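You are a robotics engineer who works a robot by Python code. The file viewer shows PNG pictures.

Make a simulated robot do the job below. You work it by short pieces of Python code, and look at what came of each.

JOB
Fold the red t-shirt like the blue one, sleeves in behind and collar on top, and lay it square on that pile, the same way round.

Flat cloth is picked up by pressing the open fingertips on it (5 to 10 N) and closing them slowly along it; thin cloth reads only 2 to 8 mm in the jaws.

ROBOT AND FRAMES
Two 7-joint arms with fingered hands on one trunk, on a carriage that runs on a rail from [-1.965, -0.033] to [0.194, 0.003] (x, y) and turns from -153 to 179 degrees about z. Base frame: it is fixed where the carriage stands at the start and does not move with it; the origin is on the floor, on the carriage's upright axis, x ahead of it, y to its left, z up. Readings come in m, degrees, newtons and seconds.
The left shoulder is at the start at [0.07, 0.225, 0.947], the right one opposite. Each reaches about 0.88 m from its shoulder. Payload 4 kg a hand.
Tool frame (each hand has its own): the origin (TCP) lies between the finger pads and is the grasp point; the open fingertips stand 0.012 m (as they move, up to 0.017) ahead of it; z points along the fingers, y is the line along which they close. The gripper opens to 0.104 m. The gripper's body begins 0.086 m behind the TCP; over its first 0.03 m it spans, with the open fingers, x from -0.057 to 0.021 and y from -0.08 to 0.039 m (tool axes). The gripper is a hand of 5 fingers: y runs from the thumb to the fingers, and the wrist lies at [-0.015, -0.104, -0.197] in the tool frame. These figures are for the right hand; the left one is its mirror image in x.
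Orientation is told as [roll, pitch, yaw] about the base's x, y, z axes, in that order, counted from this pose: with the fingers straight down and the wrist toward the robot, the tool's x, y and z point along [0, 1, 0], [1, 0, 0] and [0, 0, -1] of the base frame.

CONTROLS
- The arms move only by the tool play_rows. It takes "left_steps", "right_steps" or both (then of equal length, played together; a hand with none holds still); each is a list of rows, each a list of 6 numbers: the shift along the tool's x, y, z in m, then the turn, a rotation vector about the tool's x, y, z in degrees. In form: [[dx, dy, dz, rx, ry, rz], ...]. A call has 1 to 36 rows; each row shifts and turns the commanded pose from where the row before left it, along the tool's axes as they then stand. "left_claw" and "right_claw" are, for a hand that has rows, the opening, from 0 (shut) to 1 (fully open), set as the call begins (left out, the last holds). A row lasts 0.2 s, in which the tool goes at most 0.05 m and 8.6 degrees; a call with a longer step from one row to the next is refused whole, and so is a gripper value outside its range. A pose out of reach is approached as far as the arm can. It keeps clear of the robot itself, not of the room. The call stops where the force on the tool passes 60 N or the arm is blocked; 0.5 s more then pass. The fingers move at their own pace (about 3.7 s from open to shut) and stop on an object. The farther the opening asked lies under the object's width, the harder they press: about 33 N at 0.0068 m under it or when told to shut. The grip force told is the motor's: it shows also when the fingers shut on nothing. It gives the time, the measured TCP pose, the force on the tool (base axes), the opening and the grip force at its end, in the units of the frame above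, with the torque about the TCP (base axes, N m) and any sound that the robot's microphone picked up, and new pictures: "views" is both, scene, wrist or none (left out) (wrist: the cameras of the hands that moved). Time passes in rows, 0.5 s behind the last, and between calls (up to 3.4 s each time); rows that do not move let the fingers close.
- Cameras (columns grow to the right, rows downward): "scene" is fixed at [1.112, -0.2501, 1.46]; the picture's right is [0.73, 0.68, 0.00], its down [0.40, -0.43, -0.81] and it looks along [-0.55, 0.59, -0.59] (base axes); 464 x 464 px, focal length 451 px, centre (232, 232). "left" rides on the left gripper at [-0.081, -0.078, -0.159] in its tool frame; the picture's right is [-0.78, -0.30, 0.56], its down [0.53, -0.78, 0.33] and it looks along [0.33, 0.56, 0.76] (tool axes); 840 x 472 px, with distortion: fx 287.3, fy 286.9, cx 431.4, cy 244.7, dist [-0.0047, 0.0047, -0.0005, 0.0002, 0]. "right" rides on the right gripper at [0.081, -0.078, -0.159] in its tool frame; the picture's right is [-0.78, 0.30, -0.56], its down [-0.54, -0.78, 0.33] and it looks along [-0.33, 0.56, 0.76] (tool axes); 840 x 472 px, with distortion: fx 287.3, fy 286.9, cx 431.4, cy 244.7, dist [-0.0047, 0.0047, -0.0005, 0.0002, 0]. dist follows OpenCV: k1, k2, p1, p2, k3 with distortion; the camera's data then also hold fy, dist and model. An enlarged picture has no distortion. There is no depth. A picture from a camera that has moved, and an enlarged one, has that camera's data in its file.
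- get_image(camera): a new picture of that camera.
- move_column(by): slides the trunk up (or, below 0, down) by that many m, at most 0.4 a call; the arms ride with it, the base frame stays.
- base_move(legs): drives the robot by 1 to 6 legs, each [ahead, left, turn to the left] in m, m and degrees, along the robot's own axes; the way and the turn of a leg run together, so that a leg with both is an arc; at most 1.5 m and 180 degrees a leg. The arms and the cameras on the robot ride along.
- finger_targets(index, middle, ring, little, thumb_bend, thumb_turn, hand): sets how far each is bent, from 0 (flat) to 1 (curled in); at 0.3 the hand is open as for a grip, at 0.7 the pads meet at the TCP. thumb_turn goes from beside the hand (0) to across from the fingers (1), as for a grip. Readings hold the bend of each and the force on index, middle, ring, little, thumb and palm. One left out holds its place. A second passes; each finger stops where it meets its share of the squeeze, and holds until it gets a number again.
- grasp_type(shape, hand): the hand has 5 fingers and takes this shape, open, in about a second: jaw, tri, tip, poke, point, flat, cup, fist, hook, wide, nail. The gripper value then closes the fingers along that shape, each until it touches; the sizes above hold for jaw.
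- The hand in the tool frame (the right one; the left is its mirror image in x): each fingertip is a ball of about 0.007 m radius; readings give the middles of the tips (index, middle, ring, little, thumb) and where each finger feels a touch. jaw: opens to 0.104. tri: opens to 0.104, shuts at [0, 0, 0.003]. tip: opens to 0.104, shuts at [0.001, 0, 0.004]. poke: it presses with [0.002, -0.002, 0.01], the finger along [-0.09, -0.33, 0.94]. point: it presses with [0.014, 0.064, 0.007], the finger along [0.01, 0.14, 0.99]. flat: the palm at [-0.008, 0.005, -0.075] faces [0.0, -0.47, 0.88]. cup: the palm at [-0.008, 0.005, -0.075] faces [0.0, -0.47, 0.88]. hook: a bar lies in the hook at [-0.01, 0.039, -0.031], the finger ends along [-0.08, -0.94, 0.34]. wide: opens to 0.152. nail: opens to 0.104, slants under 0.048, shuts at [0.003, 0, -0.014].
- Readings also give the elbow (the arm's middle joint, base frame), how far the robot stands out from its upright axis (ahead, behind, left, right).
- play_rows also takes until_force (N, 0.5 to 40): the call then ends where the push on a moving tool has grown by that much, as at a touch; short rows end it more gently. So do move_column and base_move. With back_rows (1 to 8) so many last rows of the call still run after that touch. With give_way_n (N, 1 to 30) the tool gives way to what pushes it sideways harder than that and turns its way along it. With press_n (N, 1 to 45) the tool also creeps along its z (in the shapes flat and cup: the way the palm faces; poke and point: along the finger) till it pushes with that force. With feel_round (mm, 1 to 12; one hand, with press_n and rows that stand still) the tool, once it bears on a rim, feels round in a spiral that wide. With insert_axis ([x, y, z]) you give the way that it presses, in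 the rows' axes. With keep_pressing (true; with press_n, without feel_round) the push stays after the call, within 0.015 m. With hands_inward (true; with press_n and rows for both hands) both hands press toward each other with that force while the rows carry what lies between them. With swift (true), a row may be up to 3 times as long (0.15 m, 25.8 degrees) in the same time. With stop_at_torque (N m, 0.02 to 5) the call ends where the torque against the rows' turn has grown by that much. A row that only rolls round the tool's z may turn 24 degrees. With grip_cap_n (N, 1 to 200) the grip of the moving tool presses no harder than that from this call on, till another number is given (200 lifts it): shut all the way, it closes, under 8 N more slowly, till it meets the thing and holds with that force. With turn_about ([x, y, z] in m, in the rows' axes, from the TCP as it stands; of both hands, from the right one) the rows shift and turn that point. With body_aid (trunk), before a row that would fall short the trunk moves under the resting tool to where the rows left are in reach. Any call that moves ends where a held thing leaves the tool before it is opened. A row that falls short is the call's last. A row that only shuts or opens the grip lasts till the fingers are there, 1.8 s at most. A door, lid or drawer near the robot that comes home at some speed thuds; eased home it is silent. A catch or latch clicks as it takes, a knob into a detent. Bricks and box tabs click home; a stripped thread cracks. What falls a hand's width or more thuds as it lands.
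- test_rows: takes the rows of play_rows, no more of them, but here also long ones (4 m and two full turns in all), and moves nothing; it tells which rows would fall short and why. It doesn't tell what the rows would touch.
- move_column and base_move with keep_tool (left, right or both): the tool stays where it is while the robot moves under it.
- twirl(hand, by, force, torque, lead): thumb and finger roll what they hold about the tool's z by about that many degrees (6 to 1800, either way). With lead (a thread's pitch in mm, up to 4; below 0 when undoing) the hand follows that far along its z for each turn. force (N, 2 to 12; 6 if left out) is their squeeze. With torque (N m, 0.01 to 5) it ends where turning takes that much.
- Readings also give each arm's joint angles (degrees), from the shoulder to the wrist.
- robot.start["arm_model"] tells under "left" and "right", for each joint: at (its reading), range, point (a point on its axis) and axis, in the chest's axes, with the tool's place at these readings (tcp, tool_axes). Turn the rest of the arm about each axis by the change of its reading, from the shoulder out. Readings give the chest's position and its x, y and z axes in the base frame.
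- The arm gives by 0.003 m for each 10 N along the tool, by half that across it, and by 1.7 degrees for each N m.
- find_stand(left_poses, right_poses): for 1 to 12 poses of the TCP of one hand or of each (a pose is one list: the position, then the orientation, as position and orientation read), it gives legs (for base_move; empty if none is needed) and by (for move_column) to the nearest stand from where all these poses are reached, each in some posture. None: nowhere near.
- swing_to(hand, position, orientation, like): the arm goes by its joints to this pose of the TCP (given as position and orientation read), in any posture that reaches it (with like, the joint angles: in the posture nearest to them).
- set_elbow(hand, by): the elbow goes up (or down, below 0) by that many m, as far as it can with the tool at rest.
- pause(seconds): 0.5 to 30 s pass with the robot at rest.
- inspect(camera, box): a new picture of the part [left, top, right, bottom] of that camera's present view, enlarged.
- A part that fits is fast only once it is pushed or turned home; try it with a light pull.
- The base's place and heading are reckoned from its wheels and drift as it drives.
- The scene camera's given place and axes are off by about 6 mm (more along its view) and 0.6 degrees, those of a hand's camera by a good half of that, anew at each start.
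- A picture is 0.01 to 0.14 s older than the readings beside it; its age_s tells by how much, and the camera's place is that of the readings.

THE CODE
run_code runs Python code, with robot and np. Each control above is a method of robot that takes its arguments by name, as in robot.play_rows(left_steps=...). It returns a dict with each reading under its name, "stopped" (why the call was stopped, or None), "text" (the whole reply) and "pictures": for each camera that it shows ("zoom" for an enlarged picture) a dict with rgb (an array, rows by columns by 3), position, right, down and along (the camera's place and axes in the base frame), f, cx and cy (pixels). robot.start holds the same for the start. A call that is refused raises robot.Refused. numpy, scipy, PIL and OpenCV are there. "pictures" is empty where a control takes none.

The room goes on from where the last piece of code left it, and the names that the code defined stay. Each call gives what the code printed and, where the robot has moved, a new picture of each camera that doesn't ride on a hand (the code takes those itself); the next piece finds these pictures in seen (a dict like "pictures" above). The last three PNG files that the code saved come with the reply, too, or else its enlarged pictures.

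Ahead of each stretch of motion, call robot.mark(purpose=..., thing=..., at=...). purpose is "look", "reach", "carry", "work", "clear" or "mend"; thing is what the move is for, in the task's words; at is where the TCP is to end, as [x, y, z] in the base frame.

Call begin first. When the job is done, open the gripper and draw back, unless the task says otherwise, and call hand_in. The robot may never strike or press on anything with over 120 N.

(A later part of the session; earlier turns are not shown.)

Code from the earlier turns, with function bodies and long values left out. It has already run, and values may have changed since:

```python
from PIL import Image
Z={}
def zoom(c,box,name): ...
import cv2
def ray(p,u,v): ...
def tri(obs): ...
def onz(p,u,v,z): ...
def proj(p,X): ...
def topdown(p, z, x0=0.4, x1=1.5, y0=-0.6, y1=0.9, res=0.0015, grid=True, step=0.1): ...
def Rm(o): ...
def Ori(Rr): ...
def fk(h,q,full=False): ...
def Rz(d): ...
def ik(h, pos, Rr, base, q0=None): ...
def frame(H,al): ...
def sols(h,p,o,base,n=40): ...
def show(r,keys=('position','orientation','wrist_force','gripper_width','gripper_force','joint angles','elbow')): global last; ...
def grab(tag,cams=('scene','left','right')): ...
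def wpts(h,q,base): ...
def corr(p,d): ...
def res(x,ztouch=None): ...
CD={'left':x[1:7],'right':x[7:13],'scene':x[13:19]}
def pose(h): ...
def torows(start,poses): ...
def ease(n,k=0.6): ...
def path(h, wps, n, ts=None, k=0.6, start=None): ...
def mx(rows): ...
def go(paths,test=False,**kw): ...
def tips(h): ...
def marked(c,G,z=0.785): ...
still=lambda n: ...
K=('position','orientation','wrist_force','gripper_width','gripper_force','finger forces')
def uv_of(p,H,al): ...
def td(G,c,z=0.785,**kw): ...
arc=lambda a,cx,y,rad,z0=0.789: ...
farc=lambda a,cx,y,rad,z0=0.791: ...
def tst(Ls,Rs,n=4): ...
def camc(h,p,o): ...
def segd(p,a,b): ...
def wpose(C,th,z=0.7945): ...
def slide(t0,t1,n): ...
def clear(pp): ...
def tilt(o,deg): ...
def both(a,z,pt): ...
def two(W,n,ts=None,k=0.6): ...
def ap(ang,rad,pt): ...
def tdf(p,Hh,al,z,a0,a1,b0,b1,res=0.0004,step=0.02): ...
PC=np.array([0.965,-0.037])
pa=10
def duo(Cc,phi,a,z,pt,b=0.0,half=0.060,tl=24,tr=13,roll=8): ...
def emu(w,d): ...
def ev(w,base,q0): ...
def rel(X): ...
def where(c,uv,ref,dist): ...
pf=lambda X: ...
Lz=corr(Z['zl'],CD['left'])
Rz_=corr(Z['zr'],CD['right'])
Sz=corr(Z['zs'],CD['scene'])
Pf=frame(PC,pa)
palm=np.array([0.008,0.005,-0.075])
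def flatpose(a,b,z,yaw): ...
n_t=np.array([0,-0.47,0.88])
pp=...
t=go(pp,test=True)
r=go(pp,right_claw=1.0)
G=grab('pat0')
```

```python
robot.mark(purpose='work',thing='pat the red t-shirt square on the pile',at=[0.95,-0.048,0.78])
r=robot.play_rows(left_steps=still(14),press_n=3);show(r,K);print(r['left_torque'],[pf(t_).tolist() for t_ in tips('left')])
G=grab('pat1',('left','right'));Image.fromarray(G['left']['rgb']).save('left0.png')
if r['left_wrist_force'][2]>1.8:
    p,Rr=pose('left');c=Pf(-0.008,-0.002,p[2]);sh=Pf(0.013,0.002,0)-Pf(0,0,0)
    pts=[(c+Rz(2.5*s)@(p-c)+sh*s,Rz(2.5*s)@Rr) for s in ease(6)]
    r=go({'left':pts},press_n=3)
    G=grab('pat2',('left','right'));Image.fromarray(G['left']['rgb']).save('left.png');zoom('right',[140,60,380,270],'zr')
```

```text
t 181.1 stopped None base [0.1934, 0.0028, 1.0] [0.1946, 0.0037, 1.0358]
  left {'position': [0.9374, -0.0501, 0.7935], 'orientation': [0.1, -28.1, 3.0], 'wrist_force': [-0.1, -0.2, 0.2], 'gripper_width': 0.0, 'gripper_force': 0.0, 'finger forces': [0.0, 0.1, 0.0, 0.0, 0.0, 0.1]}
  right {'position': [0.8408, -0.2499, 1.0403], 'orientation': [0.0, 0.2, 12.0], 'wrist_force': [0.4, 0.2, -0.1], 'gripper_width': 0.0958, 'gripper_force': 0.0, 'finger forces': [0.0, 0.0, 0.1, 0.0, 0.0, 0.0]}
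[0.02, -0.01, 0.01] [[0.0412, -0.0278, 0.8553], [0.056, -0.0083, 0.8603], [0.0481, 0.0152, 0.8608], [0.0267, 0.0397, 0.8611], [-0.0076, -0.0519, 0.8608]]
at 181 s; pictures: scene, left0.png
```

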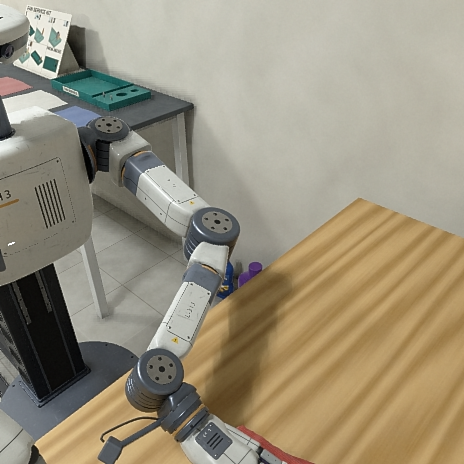

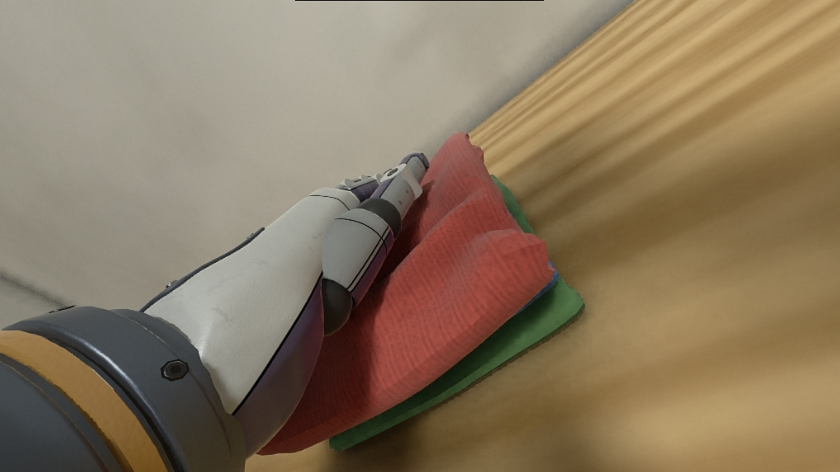

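```python
r=robot.play_rows(left_steps=still(15),press_n=3.5);show(r,K);print(r['left_torque'],[pf(t_).tolist() for t_ in tips('left')])
G=grab('pat1',('left','right'));Image.fromarray(G['left']['rgb']).save('left0.png')
if r['left_wrist_force'][2]>1.5:
    p,Rr=pose('left');c=Pf(-0.008,-0.002,p[2]);sh=Pf(0.013,0.002,0)-Pf(0,0,0)
    pts=[(c+Rz(2.5*s)@(p-c)+sh*s,Rz(2.5*s)@Rr) for s in ease(6)]
    r=go({'left':pts},press_n=3)
    G=grab('pat2',('left','right'));Image.fromarray(G['left']['rgb']).save('left.png');zoom('right',[140,60,380,270],'zr')
```

```text
t 186.6 stopped None base [0.1934, 0.0028, 1.0] [0.1945, 0.0037, 1.0358]
  left {'position': [0.9374, -0.0502, 0.7725], 'orientation': [0.1, -28.1, 3.0], 'wrist_force': [0.1, -0.3, 0.6], 'gripper_width': 0.0, 'gripper_force': 0.0, 'finger forces': [0.0, 0.0, 0.0, 0.0, 0.0, 0.0]}
  right {'position': [0.8407, -0.2499, 1.0403], 'orientation': [0.0, 0.2, 12.0], 'wrist_force': [0.3, 0.2, -0.3], 'gripper_width': 0.0958, 'gripper_force': 0.0, 'finger forces': [0.0, 0.0, 0.0, 0.1, 0.1, 0.1]}
[0.04, 0.01, 0.01] [[0.0411, -0.0275, 0.835], [0.056, -0.0084, 0.8393], [0.0481, 0.0151, 0.8398], [0.0267, 0.0396, 0.8401], [-0.0076, -0.052, 0.8398]]
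at 187 s; pictures: scene, left0.png
```

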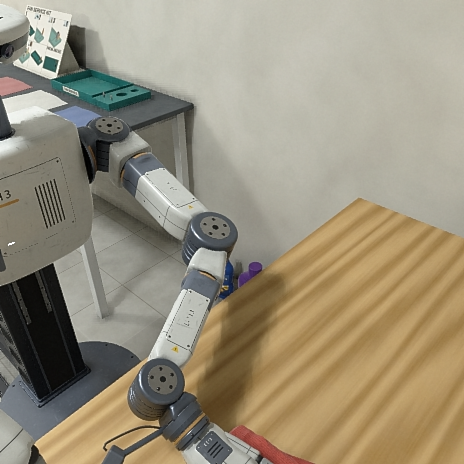

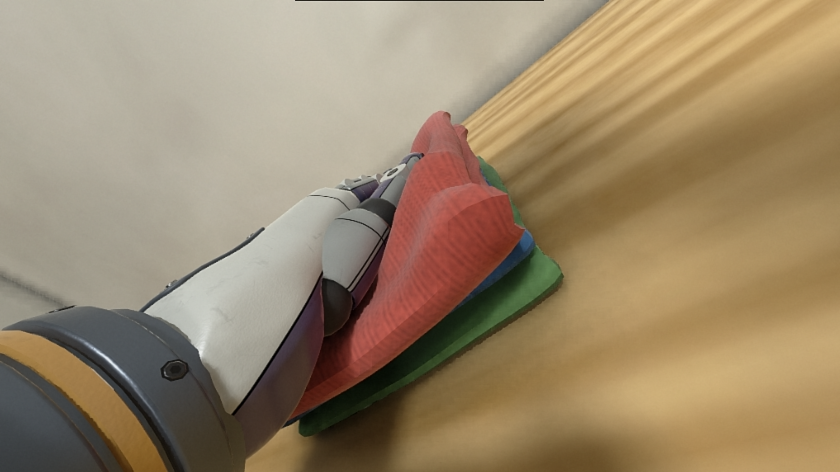

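```python
p,Rr=pose('left');c=Pf(-0.008,-0.002,p[2]);sh=Pf(0.013,0.002,0)-Pf(0,0,0)
pts=[(p,Rr)]*4+[(c+Rz(2.5*s)@(p-c)+sh*s,Rz(2.5*s)@Rr) for s in ease(7)]
r=go({'left':pts},press_n=2.5);print(r['left_torque'],[pf(t_).tolist() for t_ in tips('left')])
G=grab('pat2',('left','right'));Image.fromarray(G['left']['rgb']).save('left.png');zoom('right',[140,60,380,270],'zr')
```

```text
max step {'left_steps': (np.float64(0.0025), np.float64(0.5))}
t 191.6 stopped None base [0.1934, 0.0028, 1.0] [0.1944, 0.0037, 1.0358]
  left {'position': [0.9499, -0.0478, 0.7663], 'orientation': [0.0, -28.4, 5.2], 'wrist_force': [-0.6, -0.1, 0.8], 'gripper_width': 0.0, 'gripper_force': 0.1, 'joint angles': [70.6, -0.5, -84.4, 59.3, 5.3, -64.3, 83.5], 'elbow': [0.582, 0.212, 0.925]}
  right {'position': [0.8406, -0.2499, 1.0405], 'orientation': [0.0, 0.2, 12.0], 'wrist_force': [0.3, 0.4, -0.2], 'gripper_width': 0.0958, 'gripper_force': 0.1, 'joint angles': [105.3, 47.8, -78.0, 83.4, -97.9, 81.0, -154.9], 'elbow': [0.505, -0.455, 1.104]}
[0.01, -0.08, -0.02] [[0.0547, -0.0255, 0.8283], [0.0683, -0.0048, 0.8336], [0.0595, 0.0183, 0.8339], [0.0373, 0.042, 0.8341], [0.0064, -0.0516, 0.8348]]
zr (475, 840, 3) {'position': array([ 0.7478, -0.1872,  1.1983]), 'right': array([ 0.4532, -0.6963,  0.5566]), 'down': array([-0.6486, -0.6859, -0.3299]), 'along': array([ 0.6115, -0.2114, -0.7625]), 'f': 647.8, 'cx': 806.5, 'cy': 417.0, 'age_s': 0.099}
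at 192 s; pictures: scene, left.png, zr.png
```

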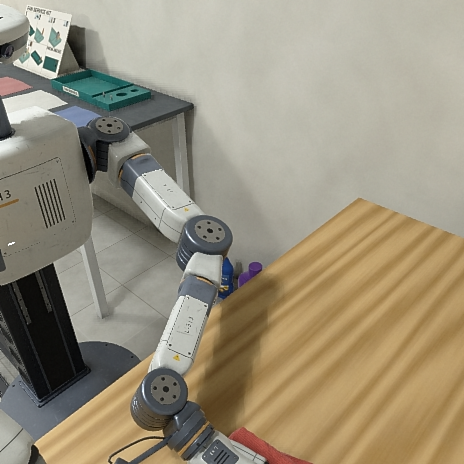

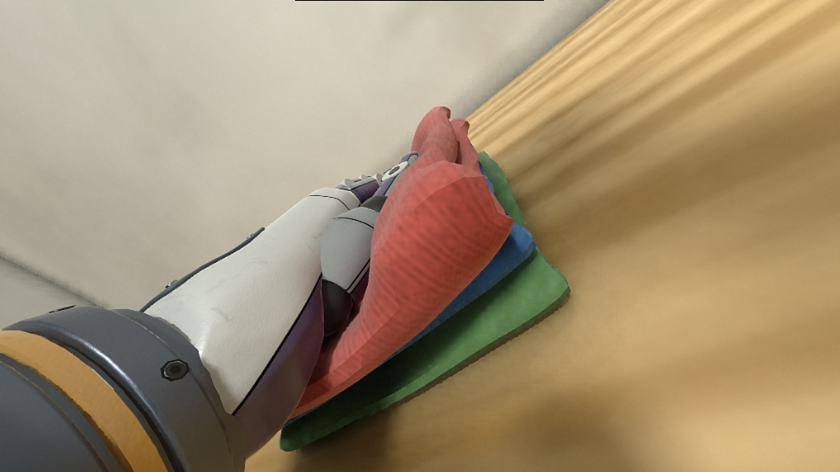

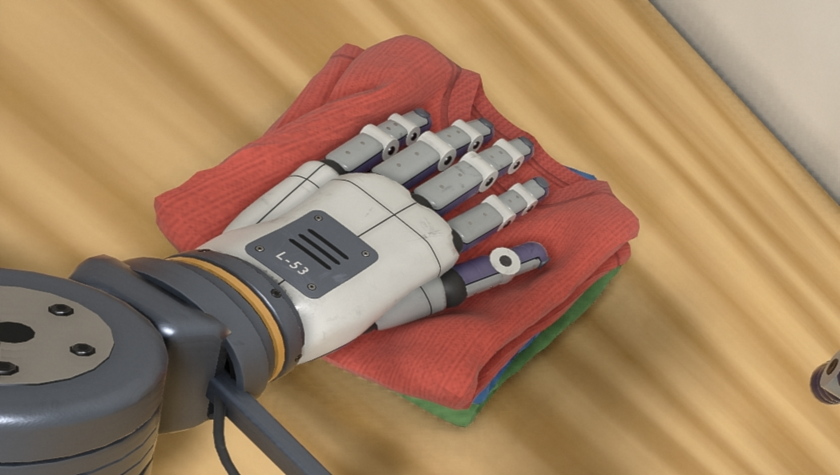

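```python
p,_=pose('left');o=last['left_orientation']
robot.mark(purpose='clear',thing='lift the hand off the red t-shirt',at=[0.84,0.07,1.0])
pp={'left':path('left',[(p+[0,0,0.05],o),(p+[-0.02,0.02,0.12],[0,-22,2]),([0.84,0.07,1.0],[0,0,-5])],18,ts=[0.33,0.6,1])}
t=go(pp,test=True)
assert 'every row is in reach' in t['text']
r=go(pp)
G=grab('done2')
def box(c,m=25):
    uv=proj(corr(G[c],CD[c]),np.array([Pf(a,b,z) for a in (-0.11,0.11) for b in (-0.1,0.1) for z in (0.785,0.85)]))
    return [int(max(0,uv[:,0].min()-m)),int(max(0,uv[:,1].min()-m)),int(min(840,uv[:,0].max()+m)),int(min(472,uv[:,1].max()+m))]
zoom('left',box('left',8),'zl');zoom('right',box('right',8),'zr')
Image.fromarray(np.hstack([tdf(corr(Z[n],CD[c]),PC,pa,0.838,-0.14,0.15,-0.12,0.12) for c,n in (('left','zl'),('right','zr'))])).save('pile_td.png')
```

```text
max step {'left_steps': (np.float64(0.0268), np.float64(4.0))}
every row is in reach
left fingertips at the last pose, as now bent (base frame): [[0.934, 0.051, 1.022], [0.947, 0.073, 1.018], [0.94, 0.094, 1.023], [0.921, 0.119, 1.036], [0.893, 0.025, 1.047]]
max step {'left_steps': (np.float64(0.0268), np.float64(4.0))}
t 196.1 stopped None base [0.1934, 0.0028, 1.0] [0.1945, 0.0037, 1.0351]
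  left {'position': [0.8402, 0.07, 1.0002], 'orientation': [0.0, 0.0, -4.6], 'wrist_force': [-0.2, 0.2, -0.1], 'gripper_width': 0.0, 'gripper_force': 0.1, 'joint angles': [90.1, 19.4, -61.1, 82.9, 55.7, -95.5, 47.7], 'elbow': [0.586, 0.331, 1.045]}
  right {'position': [0.8407, -0.2499, 1.0403], 'orientation': [0.0, 0.2, 12.0], 'wrist_force': [0.5, 0.2, -0.2], 'gripper_width': 0.0958, 'gripper_force': 0.1, 'joint angles': [105.4, 47.8, -77.9, 83.3, -97.9, 81.1, -155.0], 'elbow': [0.505, -0.455, 1.104]}
zl (475, 840, 3) {'position': array([ 0.7564, -0.005 ,  1.1586]), 'right': array([-0.3555, -0.7506, -0.557 ]), 'down': array([-0.7324,  0.5939, -0.333 ]), 'along': array([ 0.5808,  0.2895, -0.7608]), 'f': 560.0, 'cx': 159.6, 'cy': 311.6, 'age_s': 0.106}
zr (475, 840, 3) {'position': array([ 0.748 , -0.1872,  1.1982]), 'right': array([ 0.4533, -0.6963,  0.5565]), 'down': array([-0.6487, -0.6859, -0.3298]), 'along': array([ 0.6113, -0.2115, -0.7626]), 'f': 578.9, 'cx': 807.9, 'cy': 408.9, 'age_s': 0.105}
at 196 s; pictures: scene, zl.png, zr.png, pile_td.png
```

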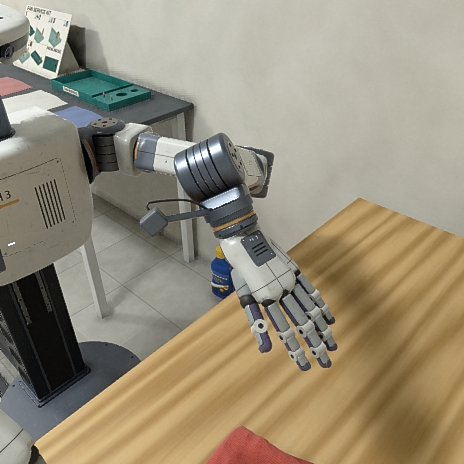

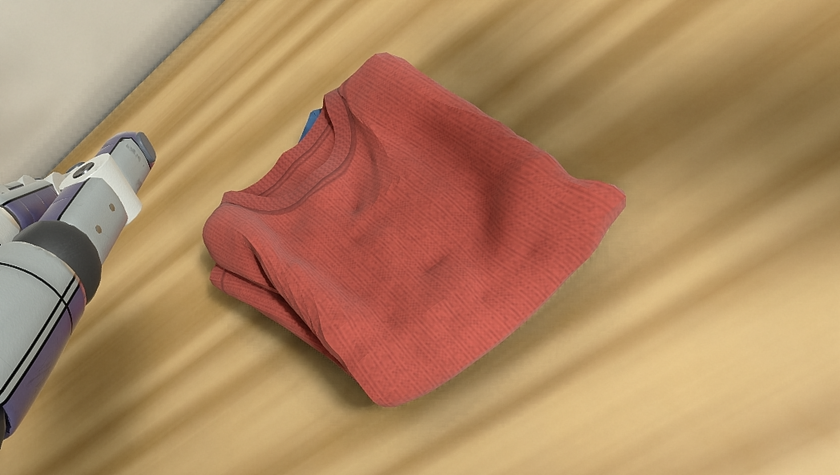

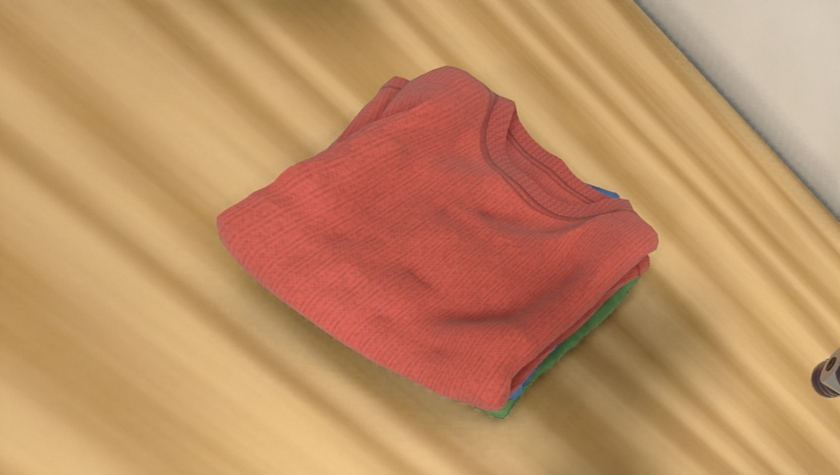

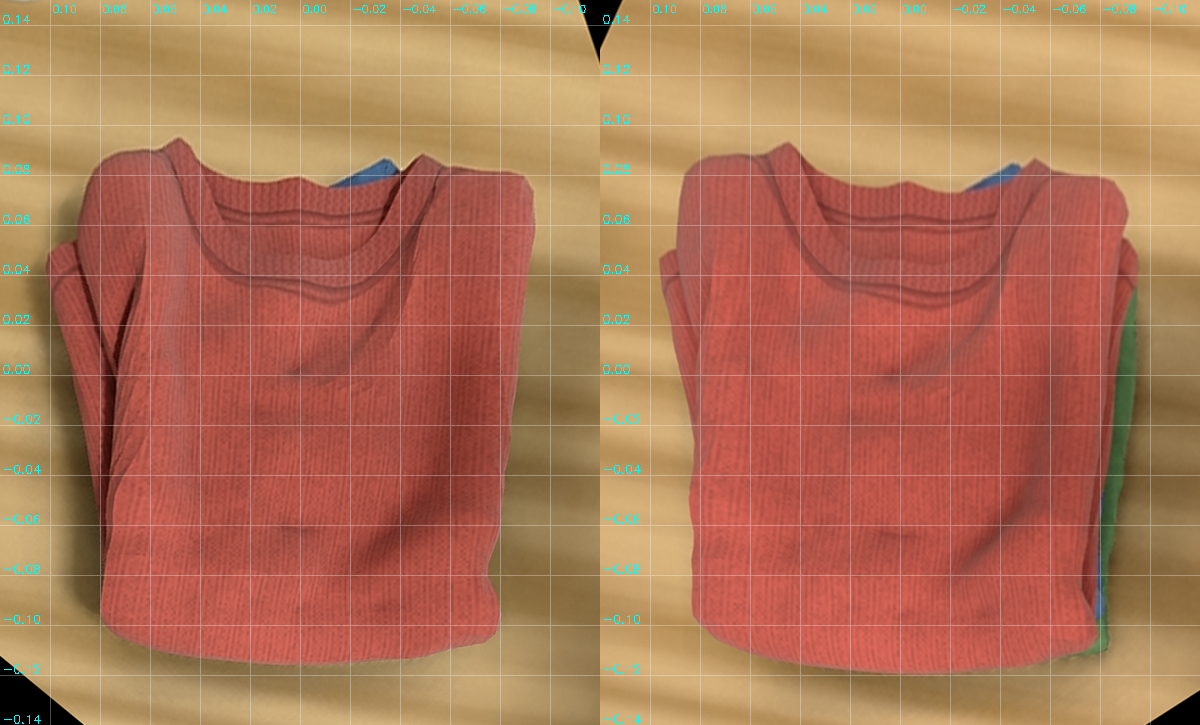

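```python
Lz=corr(Z['zl'],CD['left']);Rz_=corr(Z['zr'],CD['right'])
for n,a,b in [('near L',(381,405),(218,218)),('near R',(625,195),(503,405)),('shoulder R',(386,54),(657,237)),('shoulder L',(205,235),(447,67)),('tip L',(226,192),(514,101)),('tip R',(324,96),(629,200)),('hem L',(213,268),(395,77)),('neck front',(318,186),(545,208)),('blue tip',(313,110),(617,194)),('dent',(360,210),(485,212)),('dent2',(432,268),(415,277))]:
    X,e=tri([(Lz,*a),(Rz_,*b)]);print(n,pf(X),e)
print('green corner now',pf(onz(Rz_,505,417,0.786)),'before',pf(onz(corr(Z['z_pile'],CD['right']),502,447,0.786)))
# dense heights from the two views
def sweep(pL,pR):
    zs=np.arange(0.815,0.875,0.001);cost=[]
    def g(p,z):
        A=np.arange(0.12,-0.13,-0.001);B=np.arange(0.11,-0.11,-0.001);Bg,Ag=np.meshgrid(B,A)
        pts=np.concatenate([PC+Ag[...,None]*np.array([np.cos(np.radians(pa)),np.sin(np.radians(pa))])+Bg[...,None]*np.array([-np.sin(np.radians(pa)),np.cos(np.radians(pa))]),np.full(Ag.shape+(1,),z)],-1)
        uv=proj(p,pts).astype(np.float32);im=cv2.remap(p['rgb'],uv[...,0],uv[...,1],cv2.INTER_LINEAR).astype(np.float32)[...,0]
        im=cv2.GaussianBlur(im,(0,0),1)-cv2.GaussianBlur(im,(0,0),6);return im
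    for z in zs:
        a,b=g(pL,z),g(pR,z);bl=lambda x:cv2.GaussianBlur(x,(0,0),8)
        cost.append(bl(a*b)/np.sqrt(bl(a*a)*bl(b*b)+1e-6))
    cost=np.array(cost);return zs[cost.argmax(0)],cost.max(0)
zmap,cm=sweep(Lz,Rz_)
print(np.round(np.where(cm>0.6,zmap,np.nan)[40:230:20,40:190:20],3))
```

```text
near L [-0.1002  0.078   0.8456] [0.0008, 0.0008]
near R [-0.1028 -0.0782  0.838 ] [0.0002, 0.0002]
shoulder R [ 0.0648 -0.0873  0.8482] [0.0009, 0.0009]
shoulder L [0.0727 0.0806 0.8462] [0.0001, 0.0001]
tip L [0.0984 0.0469 0.8329] [0.0001, 0.0001]
tip R [ 0.0989 -0.0526  0.8251] [0.0002, 0.0002]
hem L [0.0441 0.0929 0.8445] [0.0027, 0.0027]
neck front [ 0.0728 -0.0055  0.7866] [0.0008, 0.0008]
blue tip [ 0.1028 -0.0421  0.8183] [0.0006, 0.0006]
dent [-0.0033  0.0021  0.8437] [0.0008, 0.0008]
dent2 [-0.0617  0.0036  0.8355] [0.0011, 0.0011]
green corner now [-0.0893 -0.0795  0.786 ] before [-0.0893 -0.0819  0.786 ]
[[0.841   nan 0.836 0.852 0.868   nan   nan 0.852]
 [  nan 0.841 0.838   nan   nan   nan 0.838   nan]
 [  nan   nan 0.842   nan   nan   nan 0.841 0.848]
 [  nan   nan 0.844 0.848 0.833 0.835 0.842 0.85 ]
 [0.856 0.859 0.846 0.84  0.839 0.84  0.841 0.848]
 [0.851 0.858 0.844 0.843 0.844 0.843 0.843 0.843]
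 [  nan   nan 0.845 0.845   nan 0.837 0.841 0.84 ]
 [  nan   nan 0.843 0.839 0.836 0.837 0.841 0.84 ]
 [  nan   nan 0.844 0.841 0.835 0.837 0.843   nan]
 [0.837 0.845 0.815 0.815 0.815 0.815 0.815   nan]]
at 196 s; pictures: none, as the robot has not moved
```

```python
robot.mark(purpose='clear',thing='draw back from the pile',at=[0.74,0.16,1.05])
r=robot.grasp_type(shape='jaw',hand='left');show(r)
pp={'left':path('left',[([0.74,0.16,1.05],[0,0,-15])],9),'right':path('right',[([0.76,-0.23,1.05],[0,0,12])],9)}
t=go(pp,test=True)
assert 'every row is in reach' in t['text']
r=go(pp,left_claw=1.0,right_claw=1.0)
G=grab('final')
zoom('left',box('left',12),'zl');zoom('right',box('right',12),'zr')
```

```text
t 197.4 stopped None base [0.1934, 0.0028, 1.0] [0.1946, 0.0037, 1.0351]
  left {'position': [0.8403, 0.0698, 0.9997], 'orientation': [0.0, 0.0, -4.6], 'wrist_force': [0.1, 0.1, 0.0], 'gripper_width': 0.0982, 'gripper_force': 0.1, 'joint angles': [90.0, 19.4, -61.2, 82.9, 55.6, -95.5, 47.7], 'elbow': [0.586, 0.331, 1.045]}
  right {'position': [0.8407, -0.2498, 1.0403], 'orientation': [0.0, 0.2, 12.0], 'wrist_force': [0.2, 0.5, -0.2], 'gripper_width': 0.0958, 'gripper_force': 0.0, 'joint angles': [105.4, 47.8, -77.9, 83.3, -97.9, 81.1, -155.0], 'elbow': [0.505, -0.455, 1.104]}
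max step {'left_steps': (np.float64(0.0214), np.float64(1.5)), 'right_steps': (np.float64(0.0124), np.float64(0.0))}
every row is in reach
left fingertips at the last pose, as now bent (base frame): [[0.793, 0.14, 1.046], [0.802, 0.155, 1.046], [0.808, 0.172, 1.05], [0.809, 0.188, 1.071], [0.687, 0.167, 1.048]]
right fingertips at the last pose, as now bent (base frame): [[0.814, -0.213, 1.047], [0.82, -0.229, 1.046], [0.824, -0.244, 1.05], [0.824, -0.261, 1.069], [0.702, -0.243, 1.049]]
max step {'left_steps': (np.float64(0.0214), np.float64(1.5)), 'right_steps': (np.float64(0.0124), np.float64(0.0))}
t 199.7 stopped None base [0.1934, 0.0028, 1.0] [0.1944, 0.0037, 1.0353]
  left {'position': [0.7405, 0.1607, 1.0505], 'orientation': [0.0, 0.0, -15.0], 'wrist_force': [0.1, 0.1, 0.0], 'gripper_width': 0.0978, 'gripper_force': 0.0, 'joint angles': [90.5, 37.8, -51.4, 103.9, 71.5, -101.9, 41.2], 'elbow': [0.536, 0.43, 1.05]}
  right {'position': [0.7593, -0.2305, 1.0508], 'orientation': [0.0, 0.0, 11.9], 'wrist_force': [0.1, 0.3, -0.5], 'gripper_width': 0.0958, 'gripper_force': 0.0, 'joint angles': [107.7, 54.8, -75.7, 101.5, -96.1, 86.3, -143.6], 'elbow': [0.4729, -0.484, 1.104]}
zl (475, 840, 3) {'position': array([0.6449, 0.1024, 1.209 ]), 'right': array([-0.4854, -0.6745, -0.5564]), 'down': array([-0.6132,  0.7162, -0.3332]), 'along': array([ 0.6232,  0.1794, -0.7612]), 'f': 735.6, 'cx': 150.7, 'cy': 481.2, 'age_s': 0.076}
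zr (475, 840, 3) {'position': array([ 0.6666, -0.1678,  1.2081]), 'right': array([ 0.451 , -0.697 ,  0.5576]), 'down': array([-0.6484, -0.685 , -0.332 ]), 'along': array([ 0.6133, -0.2119, -0.7609]), 'f': 641.7, 'cx': 706.0, 'cy': 451.2, 'age_s': 0.075}
at 200 s; pictures: scene, zl.png, zr.png
```

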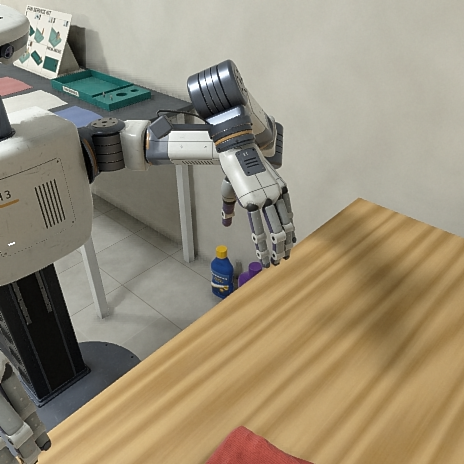

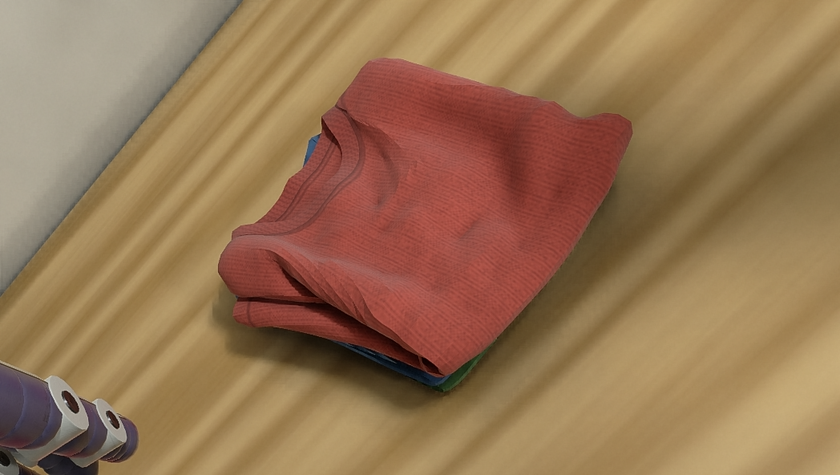

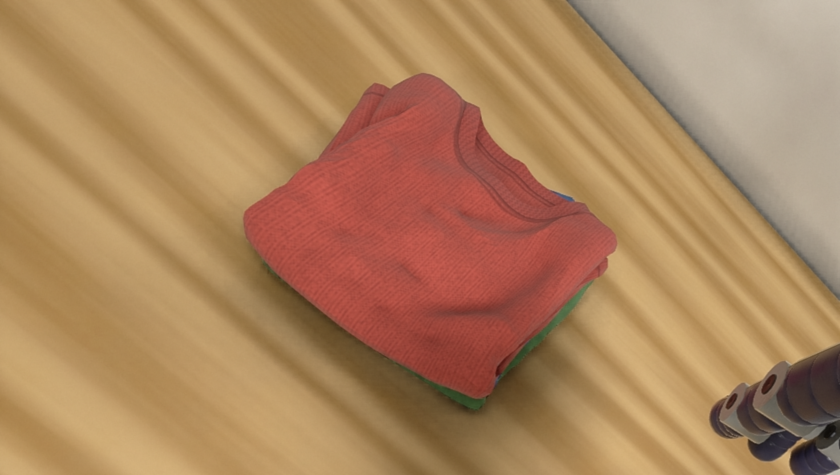

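Request:
hand_in()

```text
Handed in.
```

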